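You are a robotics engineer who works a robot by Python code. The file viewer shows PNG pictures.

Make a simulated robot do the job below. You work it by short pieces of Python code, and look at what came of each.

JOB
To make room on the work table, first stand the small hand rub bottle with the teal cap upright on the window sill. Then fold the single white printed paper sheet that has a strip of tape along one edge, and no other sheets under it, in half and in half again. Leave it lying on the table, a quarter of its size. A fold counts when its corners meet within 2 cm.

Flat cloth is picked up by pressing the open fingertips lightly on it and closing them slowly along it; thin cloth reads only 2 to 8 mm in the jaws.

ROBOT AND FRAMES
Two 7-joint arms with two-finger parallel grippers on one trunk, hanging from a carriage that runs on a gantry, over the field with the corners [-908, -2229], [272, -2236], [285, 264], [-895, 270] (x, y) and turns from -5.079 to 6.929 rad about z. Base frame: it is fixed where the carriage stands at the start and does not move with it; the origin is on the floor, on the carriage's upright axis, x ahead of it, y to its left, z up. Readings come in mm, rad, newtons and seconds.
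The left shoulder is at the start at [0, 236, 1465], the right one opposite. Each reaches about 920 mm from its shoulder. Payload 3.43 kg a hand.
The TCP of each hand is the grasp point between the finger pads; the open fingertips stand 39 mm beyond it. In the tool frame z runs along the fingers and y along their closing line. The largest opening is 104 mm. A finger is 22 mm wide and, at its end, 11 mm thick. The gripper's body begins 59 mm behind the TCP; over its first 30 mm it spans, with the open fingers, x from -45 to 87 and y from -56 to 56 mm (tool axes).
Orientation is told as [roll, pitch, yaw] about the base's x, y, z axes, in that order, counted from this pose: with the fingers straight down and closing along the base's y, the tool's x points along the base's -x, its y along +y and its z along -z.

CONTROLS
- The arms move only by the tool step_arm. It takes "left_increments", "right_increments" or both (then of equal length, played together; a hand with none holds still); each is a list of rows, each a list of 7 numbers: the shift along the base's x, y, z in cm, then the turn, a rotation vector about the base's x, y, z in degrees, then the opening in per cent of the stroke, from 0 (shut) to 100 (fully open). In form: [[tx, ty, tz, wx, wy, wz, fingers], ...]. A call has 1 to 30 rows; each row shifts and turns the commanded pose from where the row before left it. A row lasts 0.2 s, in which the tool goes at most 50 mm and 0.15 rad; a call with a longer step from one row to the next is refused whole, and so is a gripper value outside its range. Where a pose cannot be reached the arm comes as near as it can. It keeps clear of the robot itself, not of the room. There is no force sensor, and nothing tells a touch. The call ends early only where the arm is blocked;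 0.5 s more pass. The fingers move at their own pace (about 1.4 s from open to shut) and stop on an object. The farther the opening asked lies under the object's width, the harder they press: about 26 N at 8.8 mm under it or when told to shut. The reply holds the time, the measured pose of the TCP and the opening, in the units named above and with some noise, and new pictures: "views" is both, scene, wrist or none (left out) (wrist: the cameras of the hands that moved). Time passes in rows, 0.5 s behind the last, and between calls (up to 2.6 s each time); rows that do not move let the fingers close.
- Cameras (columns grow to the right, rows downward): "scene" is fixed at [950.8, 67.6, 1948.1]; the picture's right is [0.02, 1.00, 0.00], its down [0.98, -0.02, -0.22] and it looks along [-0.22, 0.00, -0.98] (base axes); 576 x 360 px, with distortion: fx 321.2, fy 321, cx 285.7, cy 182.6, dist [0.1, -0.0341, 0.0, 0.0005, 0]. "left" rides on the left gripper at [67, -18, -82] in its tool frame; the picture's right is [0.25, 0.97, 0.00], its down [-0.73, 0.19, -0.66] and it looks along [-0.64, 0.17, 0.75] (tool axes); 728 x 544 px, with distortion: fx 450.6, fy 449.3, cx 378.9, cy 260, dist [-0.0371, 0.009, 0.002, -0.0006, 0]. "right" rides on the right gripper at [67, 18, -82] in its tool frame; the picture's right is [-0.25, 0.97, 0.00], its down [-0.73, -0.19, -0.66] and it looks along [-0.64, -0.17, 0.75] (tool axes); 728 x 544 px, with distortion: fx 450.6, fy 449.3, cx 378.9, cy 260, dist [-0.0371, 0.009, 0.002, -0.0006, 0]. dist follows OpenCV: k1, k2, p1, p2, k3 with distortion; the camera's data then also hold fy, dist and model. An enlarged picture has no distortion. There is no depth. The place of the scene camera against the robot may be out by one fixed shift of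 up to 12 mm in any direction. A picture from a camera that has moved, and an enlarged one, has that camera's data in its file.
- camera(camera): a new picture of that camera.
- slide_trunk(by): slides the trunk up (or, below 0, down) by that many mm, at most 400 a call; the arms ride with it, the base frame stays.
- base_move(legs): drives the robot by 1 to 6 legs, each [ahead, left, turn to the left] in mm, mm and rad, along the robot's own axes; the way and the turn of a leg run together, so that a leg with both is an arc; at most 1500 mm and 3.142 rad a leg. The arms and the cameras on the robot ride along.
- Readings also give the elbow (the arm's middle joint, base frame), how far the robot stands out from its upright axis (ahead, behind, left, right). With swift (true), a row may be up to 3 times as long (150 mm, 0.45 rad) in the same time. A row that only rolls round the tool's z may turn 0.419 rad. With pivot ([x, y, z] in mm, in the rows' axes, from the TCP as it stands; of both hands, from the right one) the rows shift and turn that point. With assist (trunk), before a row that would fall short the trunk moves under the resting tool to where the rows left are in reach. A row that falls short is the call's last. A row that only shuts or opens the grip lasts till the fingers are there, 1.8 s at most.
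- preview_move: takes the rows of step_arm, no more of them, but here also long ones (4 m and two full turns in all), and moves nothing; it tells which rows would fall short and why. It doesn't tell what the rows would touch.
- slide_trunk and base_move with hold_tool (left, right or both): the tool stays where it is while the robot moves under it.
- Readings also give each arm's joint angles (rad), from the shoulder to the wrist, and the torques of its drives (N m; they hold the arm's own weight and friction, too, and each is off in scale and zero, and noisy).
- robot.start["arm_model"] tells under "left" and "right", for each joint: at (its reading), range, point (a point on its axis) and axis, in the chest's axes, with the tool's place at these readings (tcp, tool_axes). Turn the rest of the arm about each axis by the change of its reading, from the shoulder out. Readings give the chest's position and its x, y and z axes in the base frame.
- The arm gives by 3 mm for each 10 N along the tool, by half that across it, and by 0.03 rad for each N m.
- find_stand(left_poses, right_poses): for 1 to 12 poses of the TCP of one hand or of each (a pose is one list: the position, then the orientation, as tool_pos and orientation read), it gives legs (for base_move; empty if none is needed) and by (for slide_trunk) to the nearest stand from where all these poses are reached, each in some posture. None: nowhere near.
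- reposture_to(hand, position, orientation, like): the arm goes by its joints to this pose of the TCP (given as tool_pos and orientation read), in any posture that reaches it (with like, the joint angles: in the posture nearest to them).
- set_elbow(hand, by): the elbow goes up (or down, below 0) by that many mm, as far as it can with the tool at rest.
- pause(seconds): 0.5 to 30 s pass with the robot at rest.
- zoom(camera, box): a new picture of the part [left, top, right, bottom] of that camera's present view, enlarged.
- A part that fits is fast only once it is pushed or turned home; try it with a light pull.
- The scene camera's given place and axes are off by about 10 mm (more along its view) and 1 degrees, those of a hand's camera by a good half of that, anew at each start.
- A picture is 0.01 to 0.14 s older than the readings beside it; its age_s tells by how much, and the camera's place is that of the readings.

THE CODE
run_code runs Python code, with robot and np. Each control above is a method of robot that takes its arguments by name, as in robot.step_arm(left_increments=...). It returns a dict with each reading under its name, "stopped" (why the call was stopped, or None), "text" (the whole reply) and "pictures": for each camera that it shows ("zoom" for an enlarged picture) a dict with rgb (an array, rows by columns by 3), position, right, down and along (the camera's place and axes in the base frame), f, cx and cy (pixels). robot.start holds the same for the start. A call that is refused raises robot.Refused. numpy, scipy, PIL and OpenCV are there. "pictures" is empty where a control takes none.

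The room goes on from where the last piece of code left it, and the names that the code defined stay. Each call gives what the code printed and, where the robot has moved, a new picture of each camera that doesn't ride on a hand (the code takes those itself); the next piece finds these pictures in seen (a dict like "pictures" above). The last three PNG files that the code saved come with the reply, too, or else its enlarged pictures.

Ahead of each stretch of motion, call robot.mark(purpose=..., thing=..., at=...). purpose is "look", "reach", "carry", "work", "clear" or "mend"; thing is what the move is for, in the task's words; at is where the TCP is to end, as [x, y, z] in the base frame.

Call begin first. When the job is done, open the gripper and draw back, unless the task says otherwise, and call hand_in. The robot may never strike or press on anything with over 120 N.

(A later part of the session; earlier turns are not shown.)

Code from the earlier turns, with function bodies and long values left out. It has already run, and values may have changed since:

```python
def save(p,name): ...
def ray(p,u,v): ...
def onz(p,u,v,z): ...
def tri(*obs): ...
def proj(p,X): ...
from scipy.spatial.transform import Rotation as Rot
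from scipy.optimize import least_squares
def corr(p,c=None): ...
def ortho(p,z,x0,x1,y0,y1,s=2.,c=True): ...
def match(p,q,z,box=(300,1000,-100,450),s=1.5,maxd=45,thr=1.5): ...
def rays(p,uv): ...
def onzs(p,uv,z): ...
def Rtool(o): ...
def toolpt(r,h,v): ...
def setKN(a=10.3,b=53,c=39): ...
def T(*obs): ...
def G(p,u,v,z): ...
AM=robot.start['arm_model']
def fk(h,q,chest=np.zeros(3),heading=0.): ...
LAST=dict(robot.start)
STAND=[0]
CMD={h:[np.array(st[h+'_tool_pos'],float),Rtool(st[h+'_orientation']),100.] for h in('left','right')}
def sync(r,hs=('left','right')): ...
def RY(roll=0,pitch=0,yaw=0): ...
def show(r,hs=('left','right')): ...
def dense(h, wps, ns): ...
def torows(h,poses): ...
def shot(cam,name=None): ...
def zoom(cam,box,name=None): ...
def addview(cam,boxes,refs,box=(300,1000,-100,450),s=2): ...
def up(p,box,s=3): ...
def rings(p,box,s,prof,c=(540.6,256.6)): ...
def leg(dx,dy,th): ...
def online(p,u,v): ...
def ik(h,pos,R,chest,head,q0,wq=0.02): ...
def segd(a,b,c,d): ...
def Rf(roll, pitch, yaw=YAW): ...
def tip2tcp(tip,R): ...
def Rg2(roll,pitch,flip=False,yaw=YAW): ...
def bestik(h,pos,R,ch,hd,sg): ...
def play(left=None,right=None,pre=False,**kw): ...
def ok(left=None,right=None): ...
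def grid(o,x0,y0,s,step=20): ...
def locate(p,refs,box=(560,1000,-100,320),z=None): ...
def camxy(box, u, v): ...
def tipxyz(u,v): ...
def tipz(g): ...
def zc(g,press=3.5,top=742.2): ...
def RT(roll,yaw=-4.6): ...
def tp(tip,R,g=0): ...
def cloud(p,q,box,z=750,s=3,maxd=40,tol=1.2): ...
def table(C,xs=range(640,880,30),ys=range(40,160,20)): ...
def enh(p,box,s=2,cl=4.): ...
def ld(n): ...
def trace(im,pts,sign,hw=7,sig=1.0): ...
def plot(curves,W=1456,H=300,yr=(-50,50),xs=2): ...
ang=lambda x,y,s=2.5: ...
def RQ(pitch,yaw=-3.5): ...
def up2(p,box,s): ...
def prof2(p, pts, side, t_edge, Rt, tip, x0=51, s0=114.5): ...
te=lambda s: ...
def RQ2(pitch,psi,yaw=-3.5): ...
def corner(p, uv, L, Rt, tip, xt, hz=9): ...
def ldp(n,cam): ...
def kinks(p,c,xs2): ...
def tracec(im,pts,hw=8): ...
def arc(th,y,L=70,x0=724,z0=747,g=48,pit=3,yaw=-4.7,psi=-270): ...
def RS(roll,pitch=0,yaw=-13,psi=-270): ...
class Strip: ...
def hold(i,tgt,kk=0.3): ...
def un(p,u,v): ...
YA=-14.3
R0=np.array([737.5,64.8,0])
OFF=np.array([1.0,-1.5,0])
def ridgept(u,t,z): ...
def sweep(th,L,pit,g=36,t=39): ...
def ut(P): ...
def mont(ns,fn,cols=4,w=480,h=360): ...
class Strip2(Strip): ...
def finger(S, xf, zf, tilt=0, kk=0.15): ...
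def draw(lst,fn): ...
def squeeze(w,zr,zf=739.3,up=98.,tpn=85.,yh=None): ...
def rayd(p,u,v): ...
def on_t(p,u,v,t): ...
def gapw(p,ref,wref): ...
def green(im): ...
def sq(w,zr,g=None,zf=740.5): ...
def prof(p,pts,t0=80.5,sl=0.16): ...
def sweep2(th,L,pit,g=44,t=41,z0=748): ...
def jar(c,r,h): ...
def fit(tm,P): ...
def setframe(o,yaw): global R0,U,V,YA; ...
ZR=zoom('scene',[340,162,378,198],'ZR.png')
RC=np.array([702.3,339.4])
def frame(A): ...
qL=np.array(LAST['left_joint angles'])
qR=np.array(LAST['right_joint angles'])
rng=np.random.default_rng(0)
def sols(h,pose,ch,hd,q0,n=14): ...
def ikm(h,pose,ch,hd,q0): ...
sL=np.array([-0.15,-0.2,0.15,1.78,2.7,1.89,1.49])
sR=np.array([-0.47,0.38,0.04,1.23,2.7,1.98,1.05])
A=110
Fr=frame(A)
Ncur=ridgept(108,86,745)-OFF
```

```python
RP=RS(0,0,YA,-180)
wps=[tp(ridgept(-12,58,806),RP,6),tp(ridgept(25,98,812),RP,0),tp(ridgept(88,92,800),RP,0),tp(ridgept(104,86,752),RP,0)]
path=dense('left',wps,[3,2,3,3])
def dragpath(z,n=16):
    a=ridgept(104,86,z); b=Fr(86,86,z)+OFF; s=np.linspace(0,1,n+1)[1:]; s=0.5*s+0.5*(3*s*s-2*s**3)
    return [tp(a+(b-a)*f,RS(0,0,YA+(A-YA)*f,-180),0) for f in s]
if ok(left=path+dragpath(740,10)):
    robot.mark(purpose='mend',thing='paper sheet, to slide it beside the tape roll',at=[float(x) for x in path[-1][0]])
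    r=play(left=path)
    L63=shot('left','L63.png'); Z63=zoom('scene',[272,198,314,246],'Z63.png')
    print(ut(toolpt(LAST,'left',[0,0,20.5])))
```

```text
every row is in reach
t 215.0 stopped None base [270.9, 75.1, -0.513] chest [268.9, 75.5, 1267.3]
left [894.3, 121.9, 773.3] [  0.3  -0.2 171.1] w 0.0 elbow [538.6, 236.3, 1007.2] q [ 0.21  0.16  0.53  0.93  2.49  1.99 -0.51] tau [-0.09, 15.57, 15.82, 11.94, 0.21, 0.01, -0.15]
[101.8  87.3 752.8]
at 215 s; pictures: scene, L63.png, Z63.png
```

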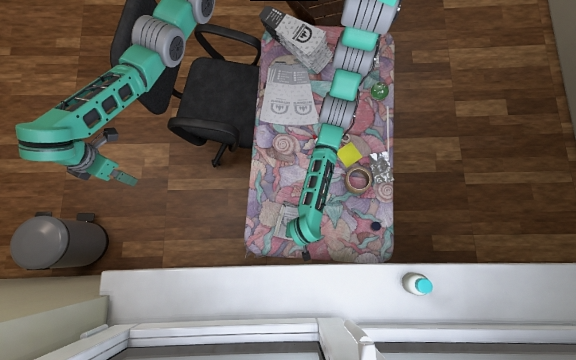

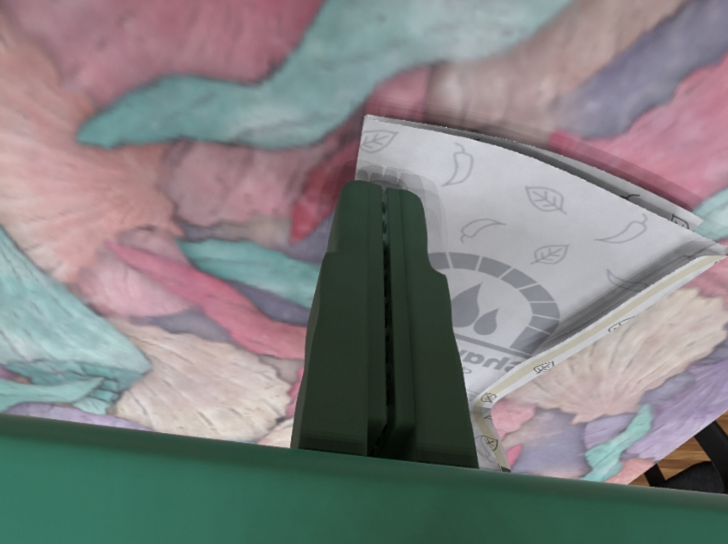

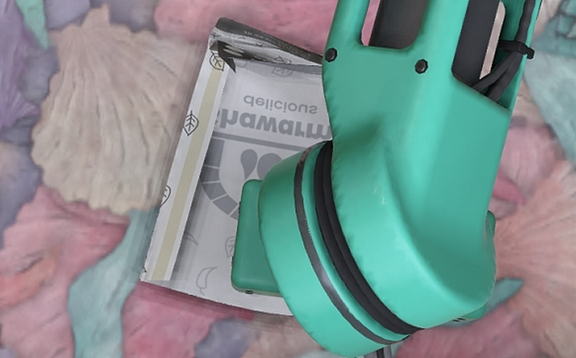

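```python
print('N',ut(G(L63,366,115,742)),'edge',ut(G(L63,356,178,742)),'D',ut(G(Z63,140,280,748)))
a=ridgept(105,83.5,738.8); b=Fr(86,86,740.3)+OFF
s=np.linspace(0,1,18)[1:]; s=0.55*s+0.45*(3*s*s-2*s**3)
drag=[tp(a+(b-a)*f,RS(0,0,YA+(A+1.5-YA)*f,-180),0) for f in s]
down=dense('left',[tp(a,RP,0),tp(a,RP,0)],[2,1])
rows=np.array(torows('left',down+drag)); print(np.linalg.norm(rows[:,3:6],axis=1).round(1))
robot.mark(purpose='carry',thing='paper sheet, slid beside the tape roll',at=[float(x) for x in drag[-1][0]])
r=play(left=down+drag[:5])
L64=shot('left','L64.png'); Z64=zoom('scene',[272,190,330,246],'Z64.png')
```

```text
N [125.7  95.8 742. ] edge [105.8  93.9 742. ] D [123.9 -13.7 748. ]
[0.  0.  0.  4.5 5.4 6.3 7.  7.6 8.1 8.4 8.6 8.7 8.6 8.4 8.1 7.6 7.  6.3
 5.4 4.5]
t 217.1 stopped None base [270.9, 75.1, -0.513] chest [269.9, 75.7, 1266.7]
left [843.0, 147.2, 761.1] [ 4.000e-01 -1.000e-01 -1.581e+02] w 0.0 elbow [476.0, 255.9, 980.7] q [ 0.23 -0.08  0.57  1.17  2.47  2.03 -0.02] tau [-0.61, 10.04, 11.09, 9.05, -0.11, 0.16, -0.22]
at 217 s; pictures: scene, L64.png, Z64.png
```

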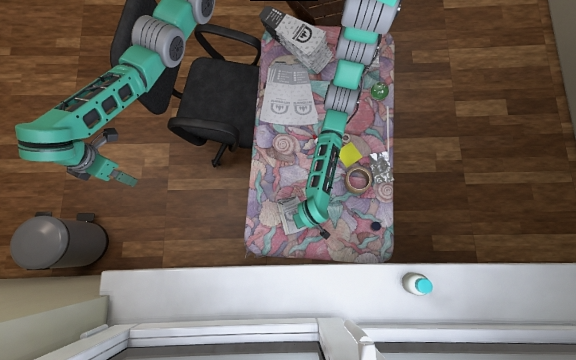

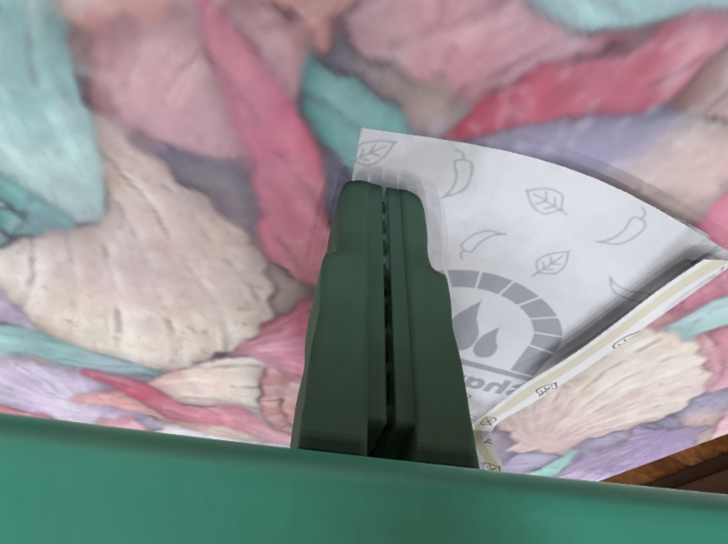

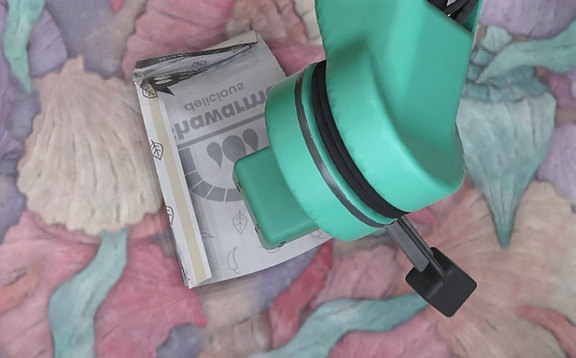

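```python
f0=s[4]; s2=np.linspace(0,1,14)[1:]; s2=f0+(1-f0)*(0.72*s2+0.28*(1-(1-s2)**3))
s2=f0+(1-f0)*np.cumsum([7,8,8,8,8,8,8,8,7.5,7,6,4.5,3])/np.sum([7,8,8,8,8,8,8,8,7.5,7,6,4.5,3])
drag2=[tp(a+(b-a)*f+np.array([0,0,0.6]),RS(0,0,YA+(A+1.5-YA)*f,-180),0) for f in s2]
rows=np.array(torows('left',drag2)); print(np.linalg.norm(rows[:,3:6],axis=1).round(1))
RA=RS(0,0,A+1.5,-180)
lift=[tp(b+[0,0,4],RA,0),tp(b+[0,0,15],RA,0)]
if ok(left=drag2+lift):
    r=play(left=drag2+lift)
    L65=shot('left','L65.png'); Z65=zoom('scene',[290,155,380,215],'Z65.png')
```

```text
[6.9 7.9 7.9 7.9 7.9 7.9 7.9 7.9 7.4 6.9 5.9 4.4 3. ]
every row is in reach
t 221.2 stopped None base [270.9, 75.1, -0.513] chest [268.3, 75.9, 1267.1]
left [676.0, 235.9, 775.7] [  0.3  -0.3 -68.1] w 0.0 elbow [300.7, 295.5, 975.2] q [ 0.36 -0.66  0.53  1.84  2.42  2.11  1.39] tau [-0.21, 3.0, 10.41, 11.81, 0.06, 0.13, -0.25]
at 221 s; pictures: scene, L65.png, Z65.png
```

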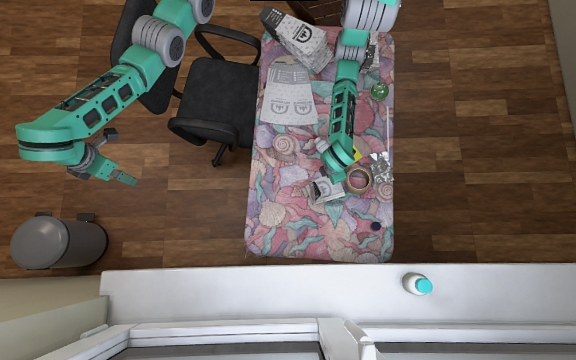

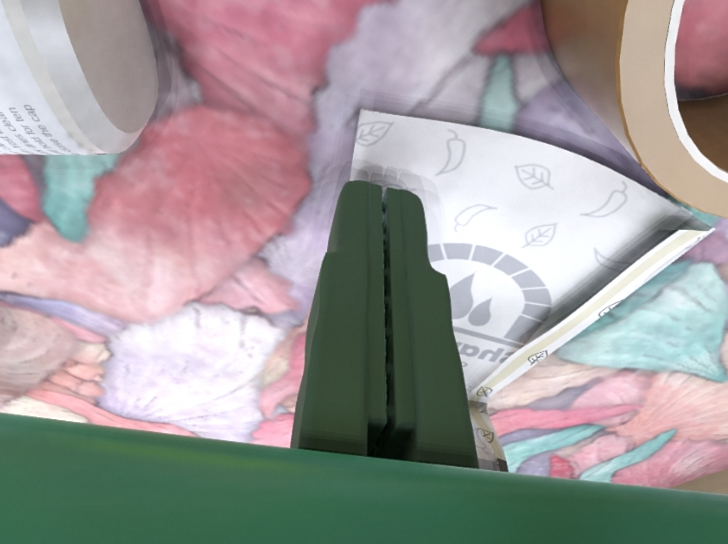

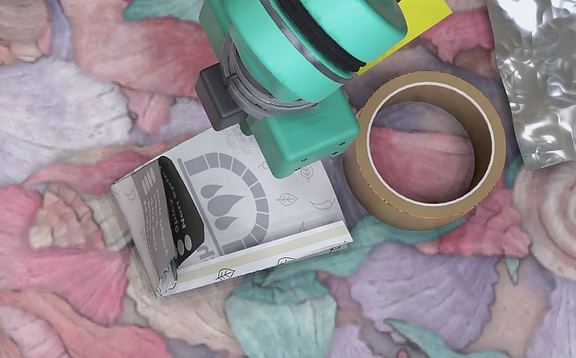

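```python
x0,y0,h0=LAST['robot x, y, heading']; d=np.array([270-x0,190-y0]); c_,s_=np.cos(-h0),np.sin(-h0)
lg=leg(c_*d[0]-s_*d[1],s_*d[0]+c_*d[1],-h0); print(lg)
print(STAND)
```

```text
[-30.35202520654747, 112.13818470256207, 0.513]
[69]
at 221 s; pictures: none, as the robot has not moved
```

```python
robot.mark(purpose='reach',thing='paper sheet, with both hands',at=[float(x) for x in LAST['left_tool_pos']])
r=robot.base_move(legs=[lg],hold_tool='left')
show(r,('left','right')); print(r['text'][:300]); sync(r); STAND[0]+=1
L66=shot('left','L66.png'); Z66=zoom('scene',[290,155,380,215],'Z66.png')
```

```text
t 226.1 stopped None base [268.6, 191.9, 0.012] chest [267.9, 188.7, 1267.7]
left [676.5, 236.3, 775.1] [  0.3  -0.1 -67.4] w 0.0 elbow [333.3, 396.2, 967.6] q [-0.44 -0.12  0.47  1.38  2.4   2.14  1.66] tau [-0.32, 11.55, 13.64, 11.93, 0.11, 0.14, -0.16]
right [902.6, 14.7, 1112.8] [-0.1  0.   0.5] w 104.1 elbow [553.3, -17.8, 1182.8] q [-0.09  0.85  0.62  0.58  1.84  2.87  1.93] tau [-0.99, 27.07, 16.98, 9.11, 0.15, 0.04, -0.02]
time_s: 226.1
left_tool_pos: [676.5, 236.3, 775.1]
left_orientation: [0.005, -0.002, -1.176]
left_grip_width: 0.0
left_joint angles: [-0.442, -0.117, 0.469, 1.377, 2.4, 2.138, 1.658]
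left_joint torques: [-0.32, 11.55, 13.64, 11.93, 0.11, 0.14, -0.16]
left_elbow: [333.3, 396.2, 967.6]
right_tool_pos:
at 226 s; pictures: scene, L66.png, Z66.png
```

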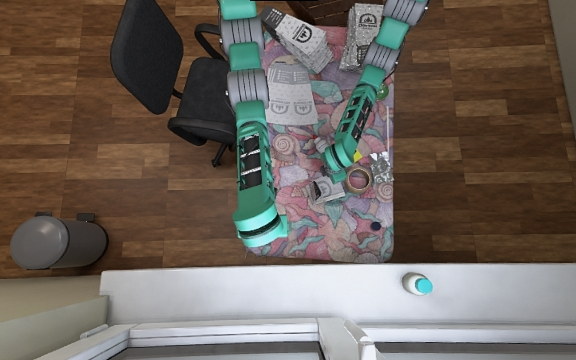

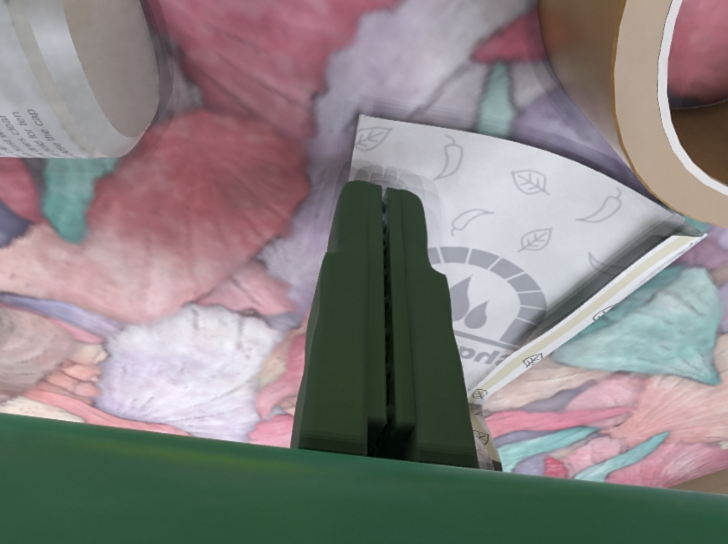

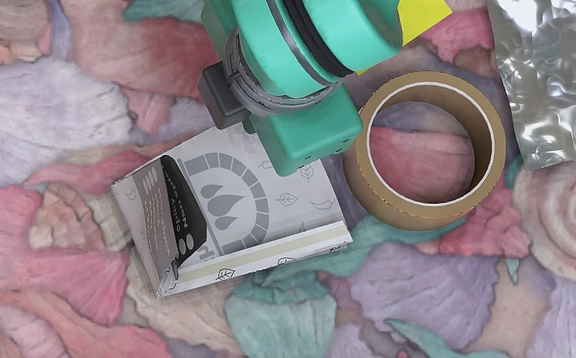

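```python
print('N',G(L65,359,110,742),G(L66,359,115,742))
print('D',T((L66,706,236),(Z66,352,239)),'C',G(Z66,351,247,741))
print('open end',[G(Z66,160,297,z) for z in (745,750)],'L66',[G(L66,474,405,z) for z in (745,750)])
print('folded end',[G(Z66,110,185,z) for z in (745,750)])
print('B',[G(Z66,165,270,z) for z in (850,)],'M',G(Z66,158,157,850),'tab',G(Z66,207,237,862),G(Z66,170,155,862))
pts=np.array([G(ZR,u,v,788)[:2] for u,v in ((287,48),(412,170),(289,293),(162,170))]);print(pts,pts.mean(0))
pts=np.array([G(ZR,u,v,788)[:2] for u,v in ((287,71),(388,170),(289,269),(186,170))]);print(pts,pts.mean(0))
print('bottom outer',G(ZR,141,190,740),G(ZR,268,314,740))
print('roll from hand',G(L66,611,80,788),G(L66,641,184,788),G(L66,657,80,788),G(L66,540,20,740))
Z67=zoom('scene',[302,172,350,208],'Z67.png')
```

```text
N [656.5 252.5 742. ] [658.6 252.7 742. ]
D (array([758.7, 290.9, 758.9]), [0.0, 0.0]) C [760.8 293.3 741. ]
open end [array([789.9, 170.6, 745. ]), array([790.6, 170.1, 750. ])] L66 [array([788.6, 167. , 745. ]), array([781.8, 172.6, 750. ])]
folded end [array([717.3, 142. , 745. ]), array([718.3, 141.7, 750. ])]
B [array([789.3, 165. , 850. ])] M [722.7 164.  850. ] tab [772.8 188.8 862. ] [724.3 169.9 862. ]
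[[659.3 341. ]
 [707.1 383.6]
 [751.9 334.8]
 [704.5 291.4]] [705.7 337.7]
[[668.2 340.4]
 [706.9 374.7]
 [743.  335.5]
 [704.8 300.3]] [705.725 337.725]
bottom outer [701.5 292.2 740. ] [751.1 337.4 740. ]
roll from hand [677.  299.6 788. ] [699.1 291.3 788. ] [683.1 304.3 788. ] [680.4 299.2 740. ]
at 226 s; pictures: Z67.png
```

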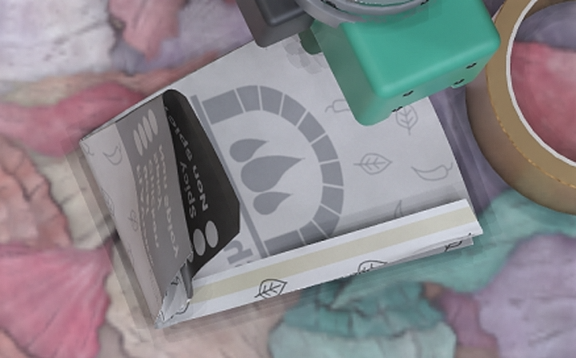

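```python
P=np.array([[790,170.],[717.5,142],[656.5,252.6],[758.7,291]]); tm=np.array([[0,0],[0,78.2],[124.3,97.5],[124.5,-13.]])
o,yw,res=fit(tm,P); print(o,yw,res); setframe(o,yw); A=yw
RC=np.array([705.,338.]); print('roll',ut(np.r_[RC,0]))
OFF=np.array([2.5,-1.,0])      # reading minus world at this stand, and the usual lag
def pin(L,t,z,pit=-20):
    p=np.radians(-pit); return tp(ridgept(L-10*np.cos(p),t,z+10*np.sin(p)),RS(0,pit,A,-180),0)
SH=9.5
def rsweep(th,L,pit,g=26,t=39,z0=748,u0=SH):
    e=np.array([u0+L*np.cos(np.radians(th)),z0+L*np.sin(np.radians(th))])
    c=e-10*np.array([np.cos(np.radians(pit)),np.sin(np.radians(pit))])
    return tp(ridgept(c[0],t,c[1]),RS(0,pit,A,0),g)
Lw=[pin(117,85,750),pin(117,85,740),pin(117,85,740),pin(117+SH,85,740)]
Lp=dense('left',Lw,[4,2,1,3])
Rw=[(np.array([868,62,1010.]),RS(0,8,42,0),70),tp(ridgept(-52,39,856),RS(0,24,96,0),36),rsweep(112,66,26)]
Rp=dense('right',Rw,[6,8,4])
for h,v in (('left',Lp),('right',Rp)):
    rows=np.array(torows(h,v)); print(h,np.linalg.norm(rows[:,3:6],axis=1).max().round(1),np.linalg.norm(rows[:,:3],axis=1).max().round(1))
ok(left=Lp+[Lp[-1]]*12,right=Rp+[rsweep(75,64,26),rsweep(45,62,25),rsweep(15,62,23),rsweep(2,68,23)])
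```

```text
[790.50609986 169.81445685] 110.43374310045934 [[ 0.5 -0.2]
 [-0.3  0.5]
 [-0.8 -0.3]
 [ 0.5  0. ]]
roll [187.5  21.4   0. ]
left 5.0 0.5
right 7.0 2.3
every row is in reach
at 226 s; pictures: scene
```

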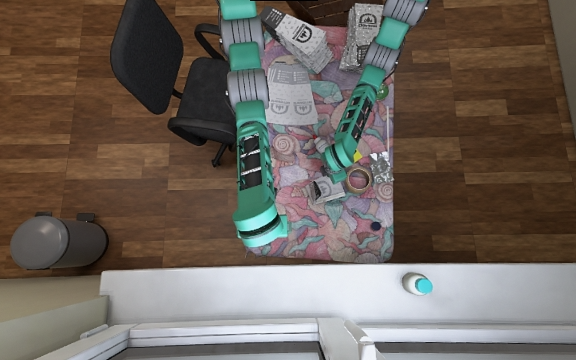

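```python
robot.mark(purpose='reach',thing='narrow half of the paper sheet, with the wide half pinned',at=[float(x) for x in Rp[-1][0]])
r=play(left=Lp,right=Rp)
L68=shot('left','L68.png'); R68=shot('right','R68.png'); Z68=zoom('scene',[295,160,375,213],'Z68.png')
w=r['right_grip_width']; print('R tips',ut(toolpt(LAST,'right',[0,0,39-0.178*(104-w)])),'L edge',ut(toolpt(LAST,'left',[10,0,20.5])))
```

```text
t 230.1 stopped None base [268.5, 191.9, 0.012] chest [266.6, 190.1, 1262.7]
left [669.2, 255.9, 765.7] [  0.2 -20.1 -69.6] w 0.0 elbow [275.8, 420.8, 954.2] q [-0.27 -0.29  0.42  1.57  2.86  1.81  1.63] tau [-0.37, 8.21, 11.82, 11.82, 0.52, 0.1, -0.26]
right [769.7, 121.3, 830.4] [ -0.2 -26.1 110.5] w 27.0 elbow [425.4, -21.6, 1012.7] q [-0.14  0.13  0.64  0.92  2.81  2.21  0.66] tau [-0.72, 19.23, 16.83, 9.42, 0.52, 0.47, -0.06]
R tips [-27.1  36.4 807.7] L edge [125.4  83.5 743. ]
at 230 s; pictures: scene, L68.png, R68.png, Z68.png
```

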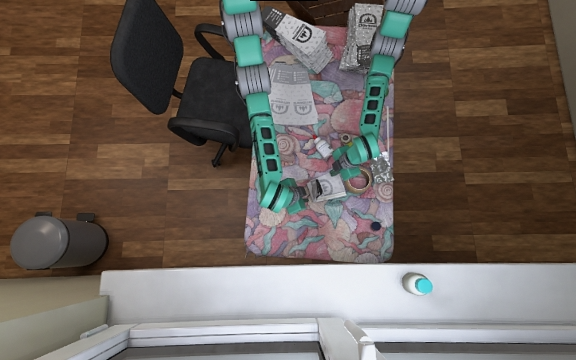

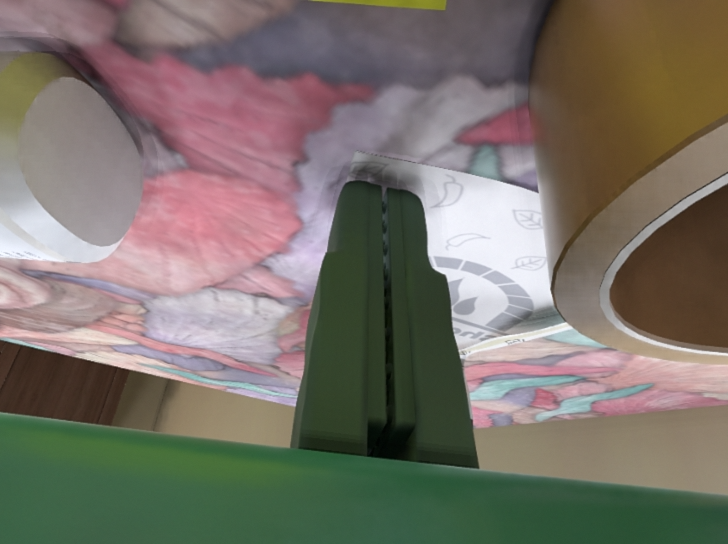

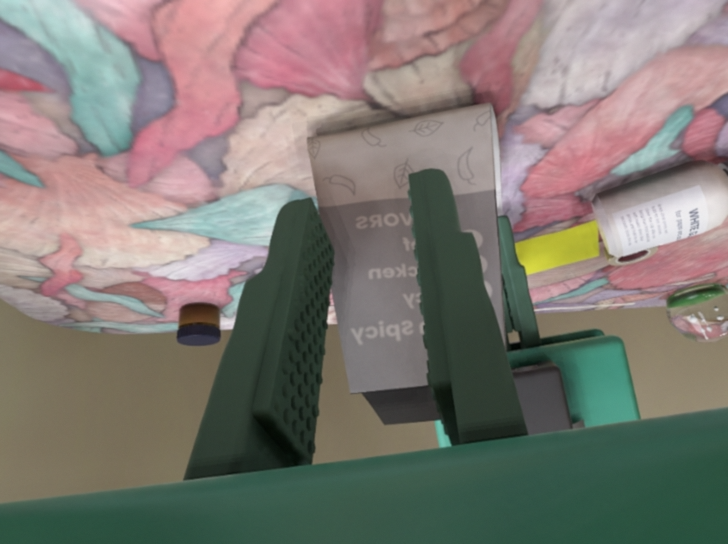

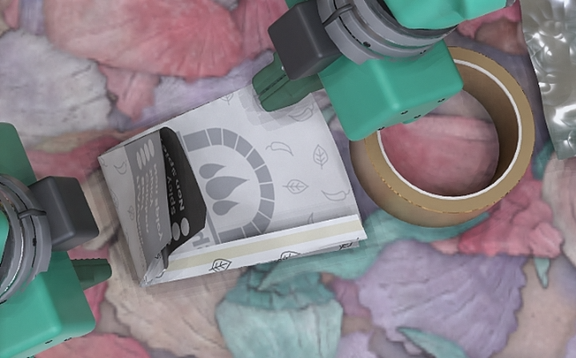

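```python
print('D',ut(G(Z68,366,238,758)),'open',ut(G(Z68,145,287,747)),'folded',ut(G(Z68,98,157,747)))
print('N',ut(G(L68,355,152,742)))
print('R68 ridge',[ut(G(R68,u,v,747)) for u,v in ((307,139),(491,103))])
print(CMD['left'][0],LAST['left_tool_pos'],ut(toolpt(LAST,'left',[0,0,20.5])))
print(LAST['text'][LAST['text'].find('left_joint t'):][:900])
ZL68=zoom('left',[300,120,460,240],'ZL68.png')
```

```text
D [127.4 -14.3 758. ] open [  5.1   7.5 747. ] folded [  9.5  85.4 747. ]
N [136.9  94.2 742. ]
R68 ridge [array([  4.5,   6.9, 747. ]), array([ 10.9,  84.4, 747. ])]
[670.02468318 255.43984685 762.67262385] [669.2, 255.9, 765.7] [116.   83.5 746.5]
left_joint torques: [-0.37, 8.21, 11.82, 11.82, 0.52, 0.1, -0.26]
left_elbow: [275.8, 420.8, 954.2]
right_tool_pos: [769.7, 121.3, 830.4]
right_orientation: [-0.003, -0.456, 1.928]
right_grip_width: 27.0
right_joint angles: [-0.143, 0.127, 0.644, 0.923, 2.812, 2.21, 0.658]
right_joint torques: [-0.72, 19.23, 16.83, 9.42, 0.52, 0.47, -0.06]
right_elbow: [425.4, -21.6, 1012.7]
left joints allow a turn about the tool's z of: [4.538, -1.222]
right joints allow a turn about the tool's z of: [2.269, -3.665]
trunk travel left (down, up): [-280.0, 360.0]
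robot x, y, heading: [268.5, 191.9, 0.012]
stands out: [597.0, 121.0, 323.0, 316.0]
chest position: [266.6, 190.1, 1262.7]
chest axes: [[1.0, 0.0076, 0.0], [-0.0076, 1.0, 0.0], [0.0, 0.0, 1.0]]
at 230 s; pictures: ZL68.png
```

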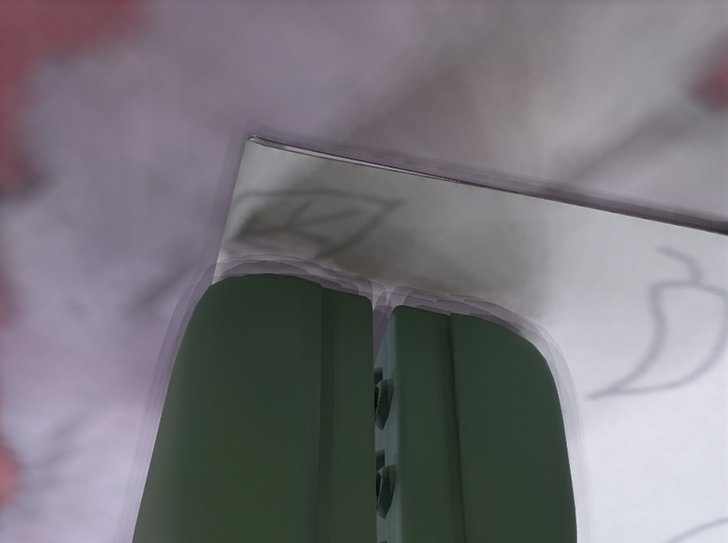

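```python
P=np.array([G(Z68,145,287,747)[:2],G(Z68,98,157,747)[:2],G(L68,355,152,742)[:2]-[2,0],G(Z68,366,238,758)[:2]])
o,yw,res=fit(tm,P); print(o,yw,res); setframe(o,yw); A=yw; print('roll',ut(np.r_[RC,0]))
OFF=np.array([0.5,1.,-2.0]); SH=0
def rpress(L,t,z,pit=22,g=26,dyaw=0.):
    # (L,t,z): middle of the fingertips' rear edges
    p=np.radians(pit); R=RS(0,pit,A+dyaw,0); return tp(ridgept(L,t,z)-10*R[:,0],R,g)
Rw=[rsweep(95,65,26,u0=0),rsweep(68,64,26,u0=0),rsweep(42,64,25,u0=0),rsweep(20,65,23,u0=0),rpress(45,39,746)]
Rp=dense('right',Rw,[2,2,2,2,3])
if ok(right=Rp):
    robot.mark(purpose='work',thing='second fold of the paper sheet',at=[float(x) for x in Rp[-1][0]])
    r=play(right=Rp)
    R69=shot('right','R69.png'); Z69=zoom('scene',[302,168,358,208],'Z69.png'); L69=shot('left','L69.png')
    w=r['right_grip_width']; print('R rear edge',ut(toolpt(LAST,'right',[10,0,39-0.178*(104-w)])))
```

```text
[781.59743819 171.70347848] 106.21095028923592 [[-0.1 -0.3]
 [-0.7  1. ]
 [ 0.9 -1.4]
 [-0.1  0.7]]
roll [181.1  27.1   0. ]
every row is in reach
t 232.7 stopped None base [268.5, 191.9, 0.012] chest [266.5, 190.1, 1262.7]
right [730.9, 204.3, 772.7] [ -0.2 -21.9 106.5] w 27.0 elbow [398.8, -0.0, 980.6] q [-0.34  0.15  0.36  1.13  2.88  1.98  1.  ] tau [-1.29, 17.4, 15.38, 9.79, 0.48, 0.27, 0.01]
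R rear edge [ 45.6  39.5 745.5]
at 233 s; pictures: scene, R69.png, Z69.png, L69.png
```

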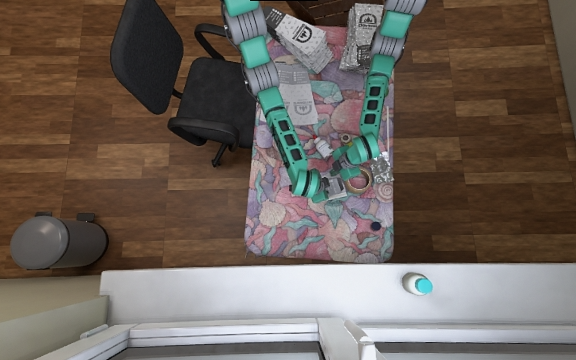

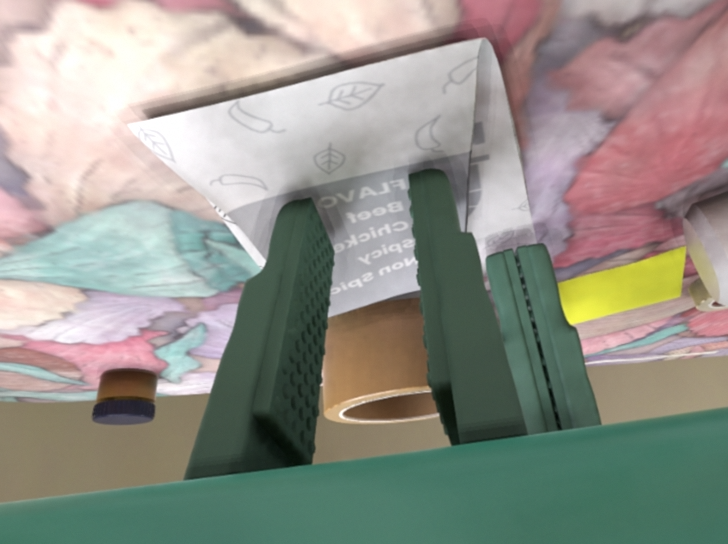

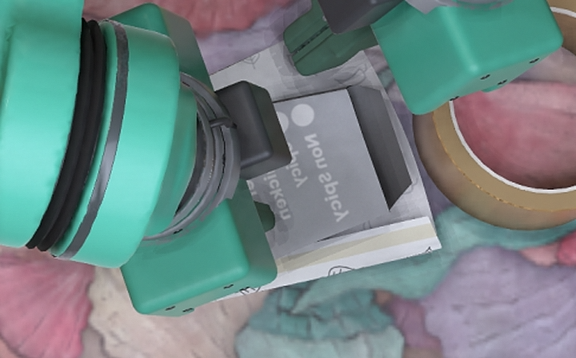

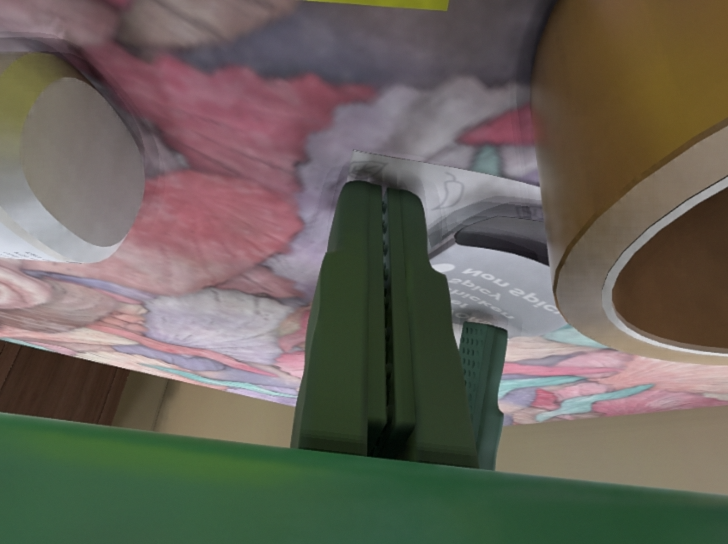

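```python
Z69b=zoom('scene',[326,178,350,198],'Z69b.png')
P_,e=T((Z69,378,89),(L69,456,240));print('tab near M',ut(P_),e)
for nm,(u,v),z in (('B',(389,212),760),('tab',(411,181),755),('M',(347,89),757),('D',(441,248),748),('N',(366,37),742)): print(nm,ut(G(Z69,u,v,z)),ut(G(Z69,u,v,z+10)))
print('ridge ends',[ut(G(R69,127,123,z)) for z in (745,752,760)],[ut(G(R69,483,37,z)) for z in (745,752,760)])
```

```text
tab near M [121.9  61.5 756. ] [5.1, 5.1]
B [109.9   5.3 760. ] [107.6   4.1 770. ]
tab [124.3  15.5 755. ] [121.9  14.2 765. ]
M [111.6  60.8 757. ] [109.4  59.1 767. ]
D [128.1 -14.3 748. ] [125.7 -15.4 758. ]
N [130.4  82.4 742. ] [128.1  80.5 752. ]
ridge ends [array([  5.2,  -4.8, 745. ]), array([-1.00e-01,  9.00e-01,  7.52e+02]), array([ -6. ,   7.3, 760. ])] [array([  8.6,  74.4, 745. ]), array([  3.1,  73. , 752. ]), array([ -3.3,  71.6, 760. ])]
at 233 s; pictures: Z69b.png
```

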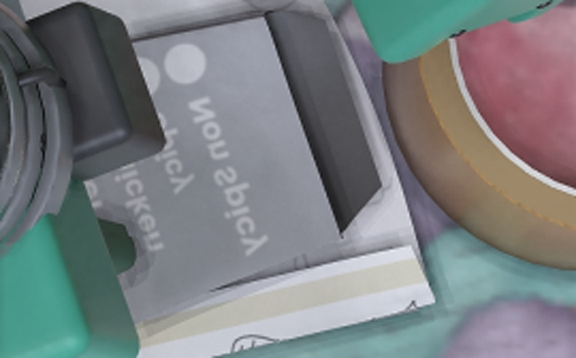

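```python
Rp=dense('right',[rpress(45,39,741.3)],[2])+[rpress(45,39,741.3)]
Rp+=[rpress(45+10.3*f,39-7.2*f,741.3,dyaw=-8.5*f) for f in (0.15,0.4,0.65,0.87,1.)]
if ok(right=Rp):
    robot.mark(purpose='work',thing='corners of the paper sheet, brought together',at=[float(x) for x in Rp[-1][0]])
    r=play(right=Rp)
    R70=shot('right','R70.png'); Z70=zoom('scene',[302,168,358,208],'Z70.png'); Z70b=zoom('scene',[326,178,350,198],'Z70b.png')
    w=r['right_grip_width']; print('R rear edge',ut(toolpt(LAST,'right',[10,0,39-0.178*(104-w)])),r['left_tool_pos'])
```

```text
every row is in reach
t 234.6 stopped None base [268.5, 191.9, 0.012] chest [267.4, 189.0, 1262.0]
right [733.1, 210.5, 772.6] [  0.2 -21.7 100.7] w 27.0 elbow [395.2, 1.3, 974.0] q [-0.35  0.18  0.28  1.21  2.88  1.95  1.13] tau [-0.78, 18.33, 15.3, 9.7, 0.58, 0.22, -0.03]
!! elbow: [395.2, 1.3, 974.0]
right hand out of reach, approached as far as the arm can: row 8 (row 8: joint 5 at its end (1 is at the shoulder); short by 3.0 mm and 0.017 rad)
right joints allow a turn about the tool's z of: [1.745, -4.014]
trunk travel left (down, up): [-277.0, 363.0]
robot x, y, heading: [268.5, 191.9, 0.012]
stands out: [535.0, 126.0, 323.0, 327.0]
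chest position: [267.4, 189.0, 1262.0]
chest axes: [[1.0, 0.0076, 0.0001], [-0.0076, 1.0, 0.0], [-0.0001, 0.0, 1.0]]
R rear edge [ 50.8  35.8 745.4] [669.3, 255.9, 765.8]
at 235 s; pictures: scene, R70.png, Z70.png, Z70b.png
```

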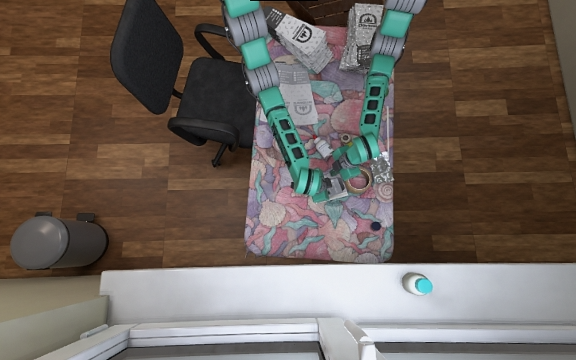

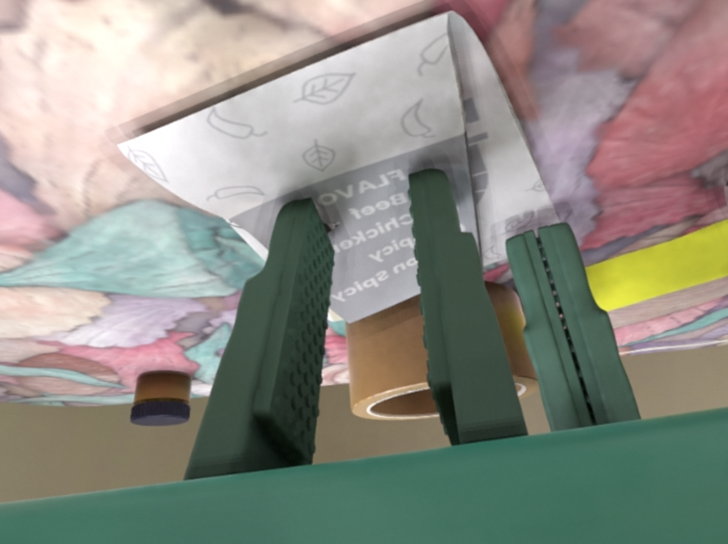

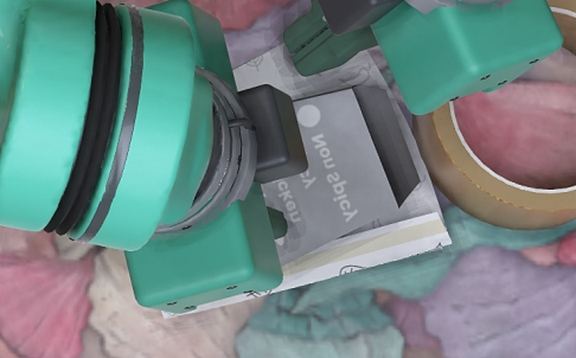

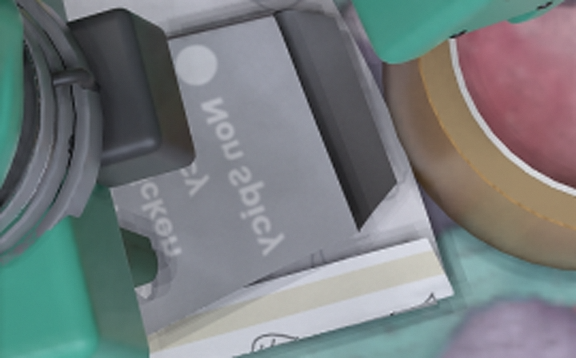

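```python
L70=shot('left','L70.png')
Nw=G(L70,355,152,742)[:2]-[2,0]; Dw=G(Z70,452,244,748)[:2]; Dw0=G(Z69,441,248,748)[:2]
print('N',Nw,'D',Dw,'D before',Dw0)
ang=lambda v:np.degrees(np.arctan2(v[1],v[0]))
A2=ang(Nw-Dw)-ang(np.array([124.3,97.5])-[126.5,-13]); print('axis',A2)
u2=np.array([np.cos(np.radians(A2)),np.sin(np.radians(A2))]);v2=np.array([-u2[1],u2[0]])
setframe(Nw-124.3*u2-97.5*v2,A2); A=A2
print('R0',R0,'roll',ut(np.r_[RC,0]))
for nm,(u,v),z in (('B',(399,207),760),('tab',(419,181),755),('M',(355,88),757),('D',(452,244),748)): print(nm,ut(G(Z70,u,v,z)))
print('ridge ends',[ut(G(R70,117,147,z)) for z in (745,752,760)],[ut(G(R70,450,12,z)) for z in (745,752,760)])
print('wide edge',[ut(G(R70,u,v,742)) for u,v in ((505,95),(530,155),(552,212))])
print('top folded edge',[ut(G(R70,u,v,z)) for u,v,z in ((466,135,746),(474,200,746),(481,262,752))],[ut(G(Z70,u,v,z)) for u,v,z in ((295,101,748),(325,95,752))])
for s_ in (-1,1): print('R finger',ut(toolpt(LAST,'right',[10,s_*19,25.3])))
```

```text
N [652.5 265.1] D [758.1 303.4] D before [759.6 298.7]
axis -251.2054085495693
R0 [784.84778667 178.83990863   0.        ] roll [176.4  24.3   0. ]
B [109.    6.3 760. ]
tab [122.2  14.1 755. ]
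M [111.9  60.3 757. ]
D [126.5 -14.8 748. ]
ridge ends [array([  5.5,  -7.2, 745. ]), array([ 8.00e-01, -2.00e-01,  7.52e+02]), array([ -4.6,   7.7, 760. ])] [array([  7.8,  74. , 745. ]), array([  2.9,  73.8, 752. ]), array([ -2.8,  73.7, 760. ])]
wide edge [array([ 36.8,  81.1, 742. ]), array([ 63.1,  84.9, 742. ]), array([ 98.9,  89.3, 742. ])]
top folded edge [array([ 41.4,  69.6, 746. ]), array([ 71. ,  65.8, 746. ]), array([102.7,  60.9, 752. ])] [array([ 87.9,  65.3, 748. ]), array([100. ,  62.7, 752. ])]
R finger [ 44.   20.1 745.3]
R finger [ 49.4  57.7 745.5]
at 235 s; pictures: L70.png
```

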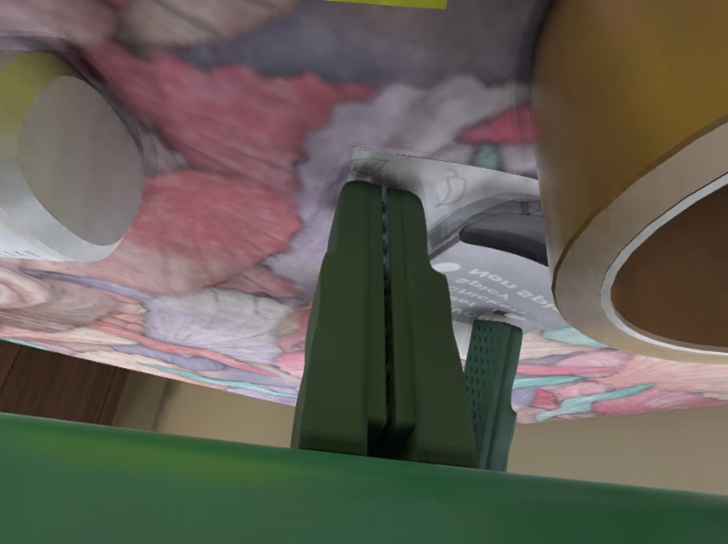

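```python
robot.mark(purpose='mend',thing='reach of both wrists at the paper sheet',at=[float(x) for x in LAST['right_tool_pos']])
r=robot.slide_trunk(by=-75,hold_tool='both')
show(r,('left','right')); sync(r)
w=r['right_grip_width']; print('R rear edge',ut(toolpt(LAST,'right',[10,0,39-0.178*(104-w)])),'L edge',ut(toolpt(LAST,'left',[10,0,20.5])))
R71=shot('right','R71.png'); Z71=zoom('scene',[302,168,358,208],'Z71.png')
```

```text
t 235.0 stopped None base [268.5, 191.9, 0.012] chest [267.3, 189.0, 1262.1]
left [669.2, 255.9, 765.8] [  0.1 -20.2 -69.6] w 0.0 elbow [277.0, 420.0, 953.8] q [-0.27 -0.32  0.48  1.54  2.86  1.8   1.63] tau [-1.04, 8.23, 12.61, 11.66, 0.39, 0.05, -0.23]
right [733.1, 210.5, 772.6] [  0.2 -21.7 100.7] w 27.0 elbow [395.2, 1.3, 974.0] q [-0.35  0.18  0.28  1.21  2.88  1.95  1.13] tau [-1.06, 18.27, 15.02, 9.78, 0.56, 0.15, 0.0]
R rear edge [ 46.7  38.9 745.4] L edge [112.5  84.7 743.1]
at 235 s; pictures: scene, R71.png, Z71.png
```

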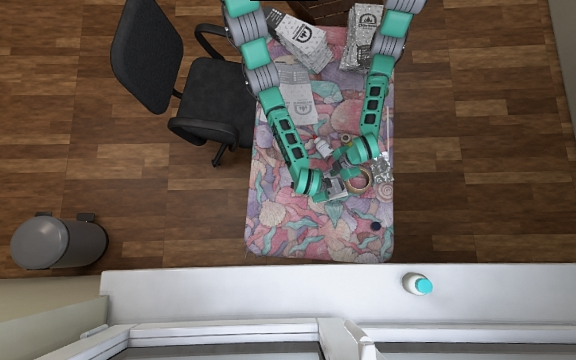

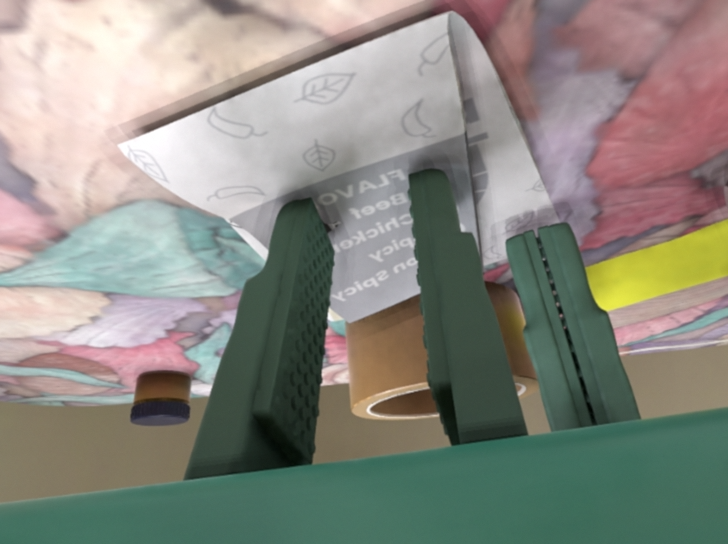

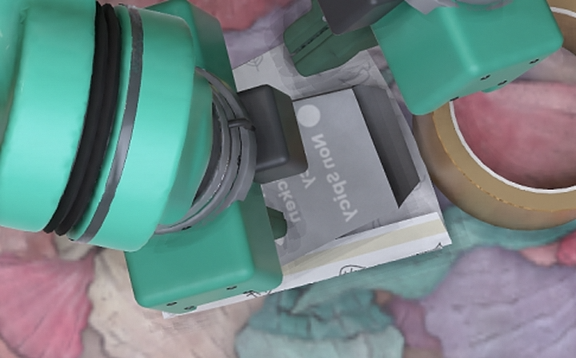

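```python
print(r['text'])
ch=np.array(r['chest position']);hd=r['robot x, y, heading'][2]
for h in ('left','right'):
    q=np.array(r[h+'_joint angles']); pose=(np.array(r[h+'_tool_pos']),Rtool(r[h+'_orientation']))
    for dz in (0,-40,-75):
        a=ikm(h,pose,ch+[0,0,dz],hd,q); print(h,dz,a[0].round(2),round(a[1],1),round(a[2],2),round(a[3],2),a[4][3].round())
```

```text
time_s: 235.0
left_tool_pos: [669.2, 255.9, 765.8]
left_orientation: [0.002, -0.353, -1.215]
left_grip_width: 0.0
left_joint angles: [-0.267, -0.318, 0.476, 1.543, 2.862, 1.805, 1.63]
left_joint torques: [-1.04, 8.23, 12.61, 11.66, 0.39, 0.05, -0.23]
left_elbow: [277.0, 420.0, 953.8]
right_tool_pos: [733.1, 210.5, 772.6]
right_orientation: [0.004, -0.378, 1.757]
right_grip_width: 27.0
right_joint angles: [-0.351, 0.178, 0.276, 1.213, 2.878, 1.953, 1.127]
right_joint torques: [-1.06, 18.27, 15.02, 9.78, 0.56, 0.15, 0.0]
right_elbow: [395.2, 1.3, 974.0]
right hand out of reach, approached as far as the arm can: row 1
trunk travel left (down, up): [-274.0, 366.0]
robot x, y, heading: [268.5, 191.9, 0.012]
stands out: [535.0, 126.0, 323.0, 327.0]
chest position: [267.3, 189.0, 1262.1]
chest axes: [[1.0, 0.0076, 0.0], [-0.0076, 1.0, 0.0], [0.0, 0.0, 1.0]]
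left 0 [-0.27 -0.04 -0.06  1.86  2.83  1.87  1.61] 0.0 0.0 0.03 [278. 421. 936.]
left -40 [-0.27 -0.02 -0.06  1.94  2.76  2.02  1.56] 0.0 0.0 0.11 [283. 420. 896.]
left -75 [-0.27  0.   -0.06  2.01  2.68  2.15  1.51] 0.0 0.0 0.18 [291. 418. 862.]
right 0 [-0.35  0.34 -0.06  1.42  2.86  1.99  1.12] 0.0 0.0 0.0 [395.  -0. 964.]
right -40 [-0.35  0.35 -0.06  1.51  2.78  2.13  1.08] 0.0 0.0 0.08 [397.   1. 925.]
right -75 [-0.35  0.36 -0.06  1.58  2.71  2.26  1.03] 0.0 0.0 0.15 [402.   3. 893.]
at 235 s; pictures: none, as the robot has not moved
```

```python
A=A+360 if A<0 else A; YA=A
OFF=np.zeros(3); YR=100.7
def rpress(L,t,z,pit=16,g=26,yaw=YR):
    R=RS(0,pit,yaw,0); return tp(ridgept(L,t,z)-10*R[:,0],R,g)
def lpin(L,t,z,pit=-15,yaw=110.4,g=0):
    R=RS(0,pit,yaw,-180); return tp(ridgept(L,t,z)-10*R[:,0],R,g)
Lp=dense('left',[lpin(113,84.7,742),lpin(113,84.7,737)],[2,2])
Rp=dense('right',[rpress(46.7,38.9,744.5),rpress(46.7,38.9,738.8)],[2,2])
mv=[rpress(46.7+9*f,38.9-8.7*f,738.8,yaw=YR-10*f) for f in (0.15,0.4,0.65,0.87,1.)]
if ok(left=Lp+[Lp[-1]]*5,right=Rp+mv):
    robot.mark(purpose='work',thing='corners of the paper sheet, brought together',at=[float(x) for x in mv[-1][0]])
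    r=play(left=Lp,right=Rp)
    w=r['right_grip_width']; print('R rear edge',ut(toolpt(LAST,'right',[10,0,39-0.178*(104-w)])),'L edge',ut(toolpt(LAST,'left',[10,0,20.5])))
    R72=shot('right','R72.png'); Z72=zoom('scene',[302,168,358,208],'Z72.png')
```

```text
every row is in reach
t 236.0 stopped None base [268.4, 191.9, 0.012] chest [267.3, 189.1, 1262.4]
left [672.1, 254.1, 763.0] [  0.1 -15.  -69.5] w 0.0 elbow [289.4, 416.9, 956.1] q [-0.31 -0.28  0.49  1.5   2.75  1.88  1.64] tau [-1.3, 5.98, 8.54, 8.64, 0.0, -0.56, -0.25]
right [734.5, 214.4, 769.7] [-1.000e-01 -1.600e+01  1.008e+02] w 26.8 elbow [395.6, 6.7, 977.2] q [-0.39  0.19  0.28  1.2   2.77  1.96  1.16] tau [-1.95, 14.53, 11.91, 7.72, 0.5, 0.02, 0.04]
R rear edge [ 47.2  36.5 742.7] L edge [111.9  82.6 740.6]
at 236 s; pictures: scene, R72.png, Z72.png
```

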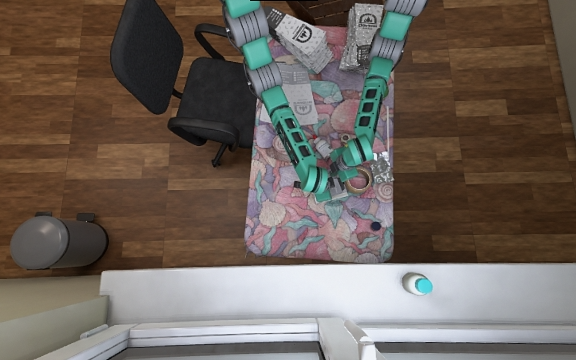

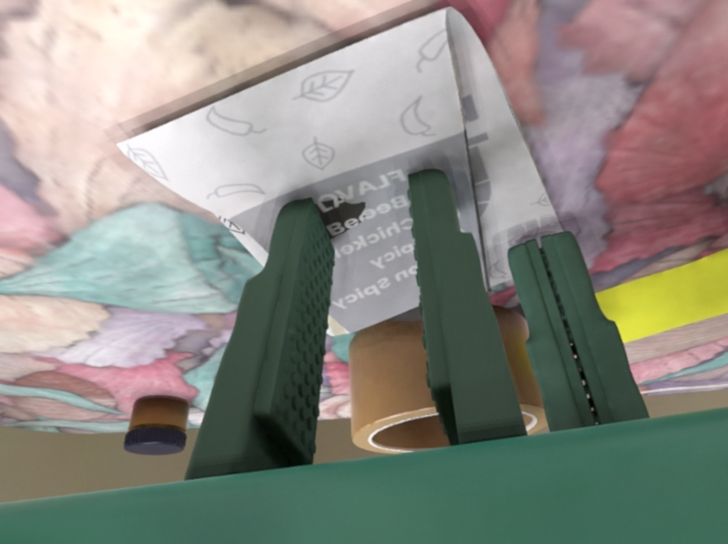

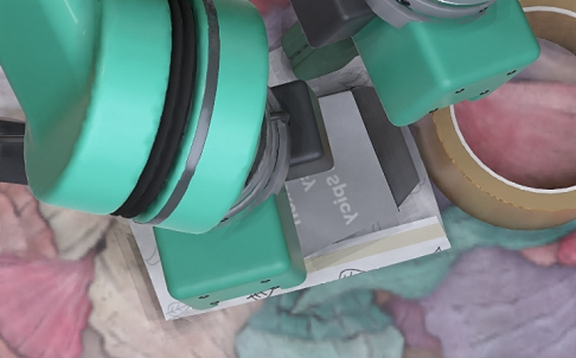

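```python
mv=[rpress(46.7+9*f,38.9-8.7*f,739.8,yaw=YR-10*f) for f in (0.15,0.4,0.65,0.87,1.)]
r=play(right=mv)
w=r['right_grip_width']; print('R rear edge',ut(toolpt(LAST,'right',[10,0,39-0.178*(104-w)])),'L edge',ut(toolpt(LAST,'left',[10,0,20.5])))
R73=shot('right','R73.png'); Z73=zoom('scene',[302,168,358,208],'Z73.png'); Z73b=zoom('scene',[326,180,350,200],'Z73b.png')
```

```text
t 237.5 stopped None base [268.5, 191.9, 0.012] chest [267.7, 188.9, 1262.1]
right [739.3, 225.6, 770.7] [ -0.1 -15.8  90.8] w 26.2 elbow [395.9, 9.5, 975.8] q [-0.42  0.2   0.27  1.21  2.79  1.9   1.39] tau [-2.09, 15.78, 13.16, 8.22, 0.41, -0.27, 0.06]
R rear edge [ 56.3  28.9 743.8] L edge [111.4  82.3 741.3]
at 237 s; pictures: scene, R73.png, Z73.png, Z73b.png
```

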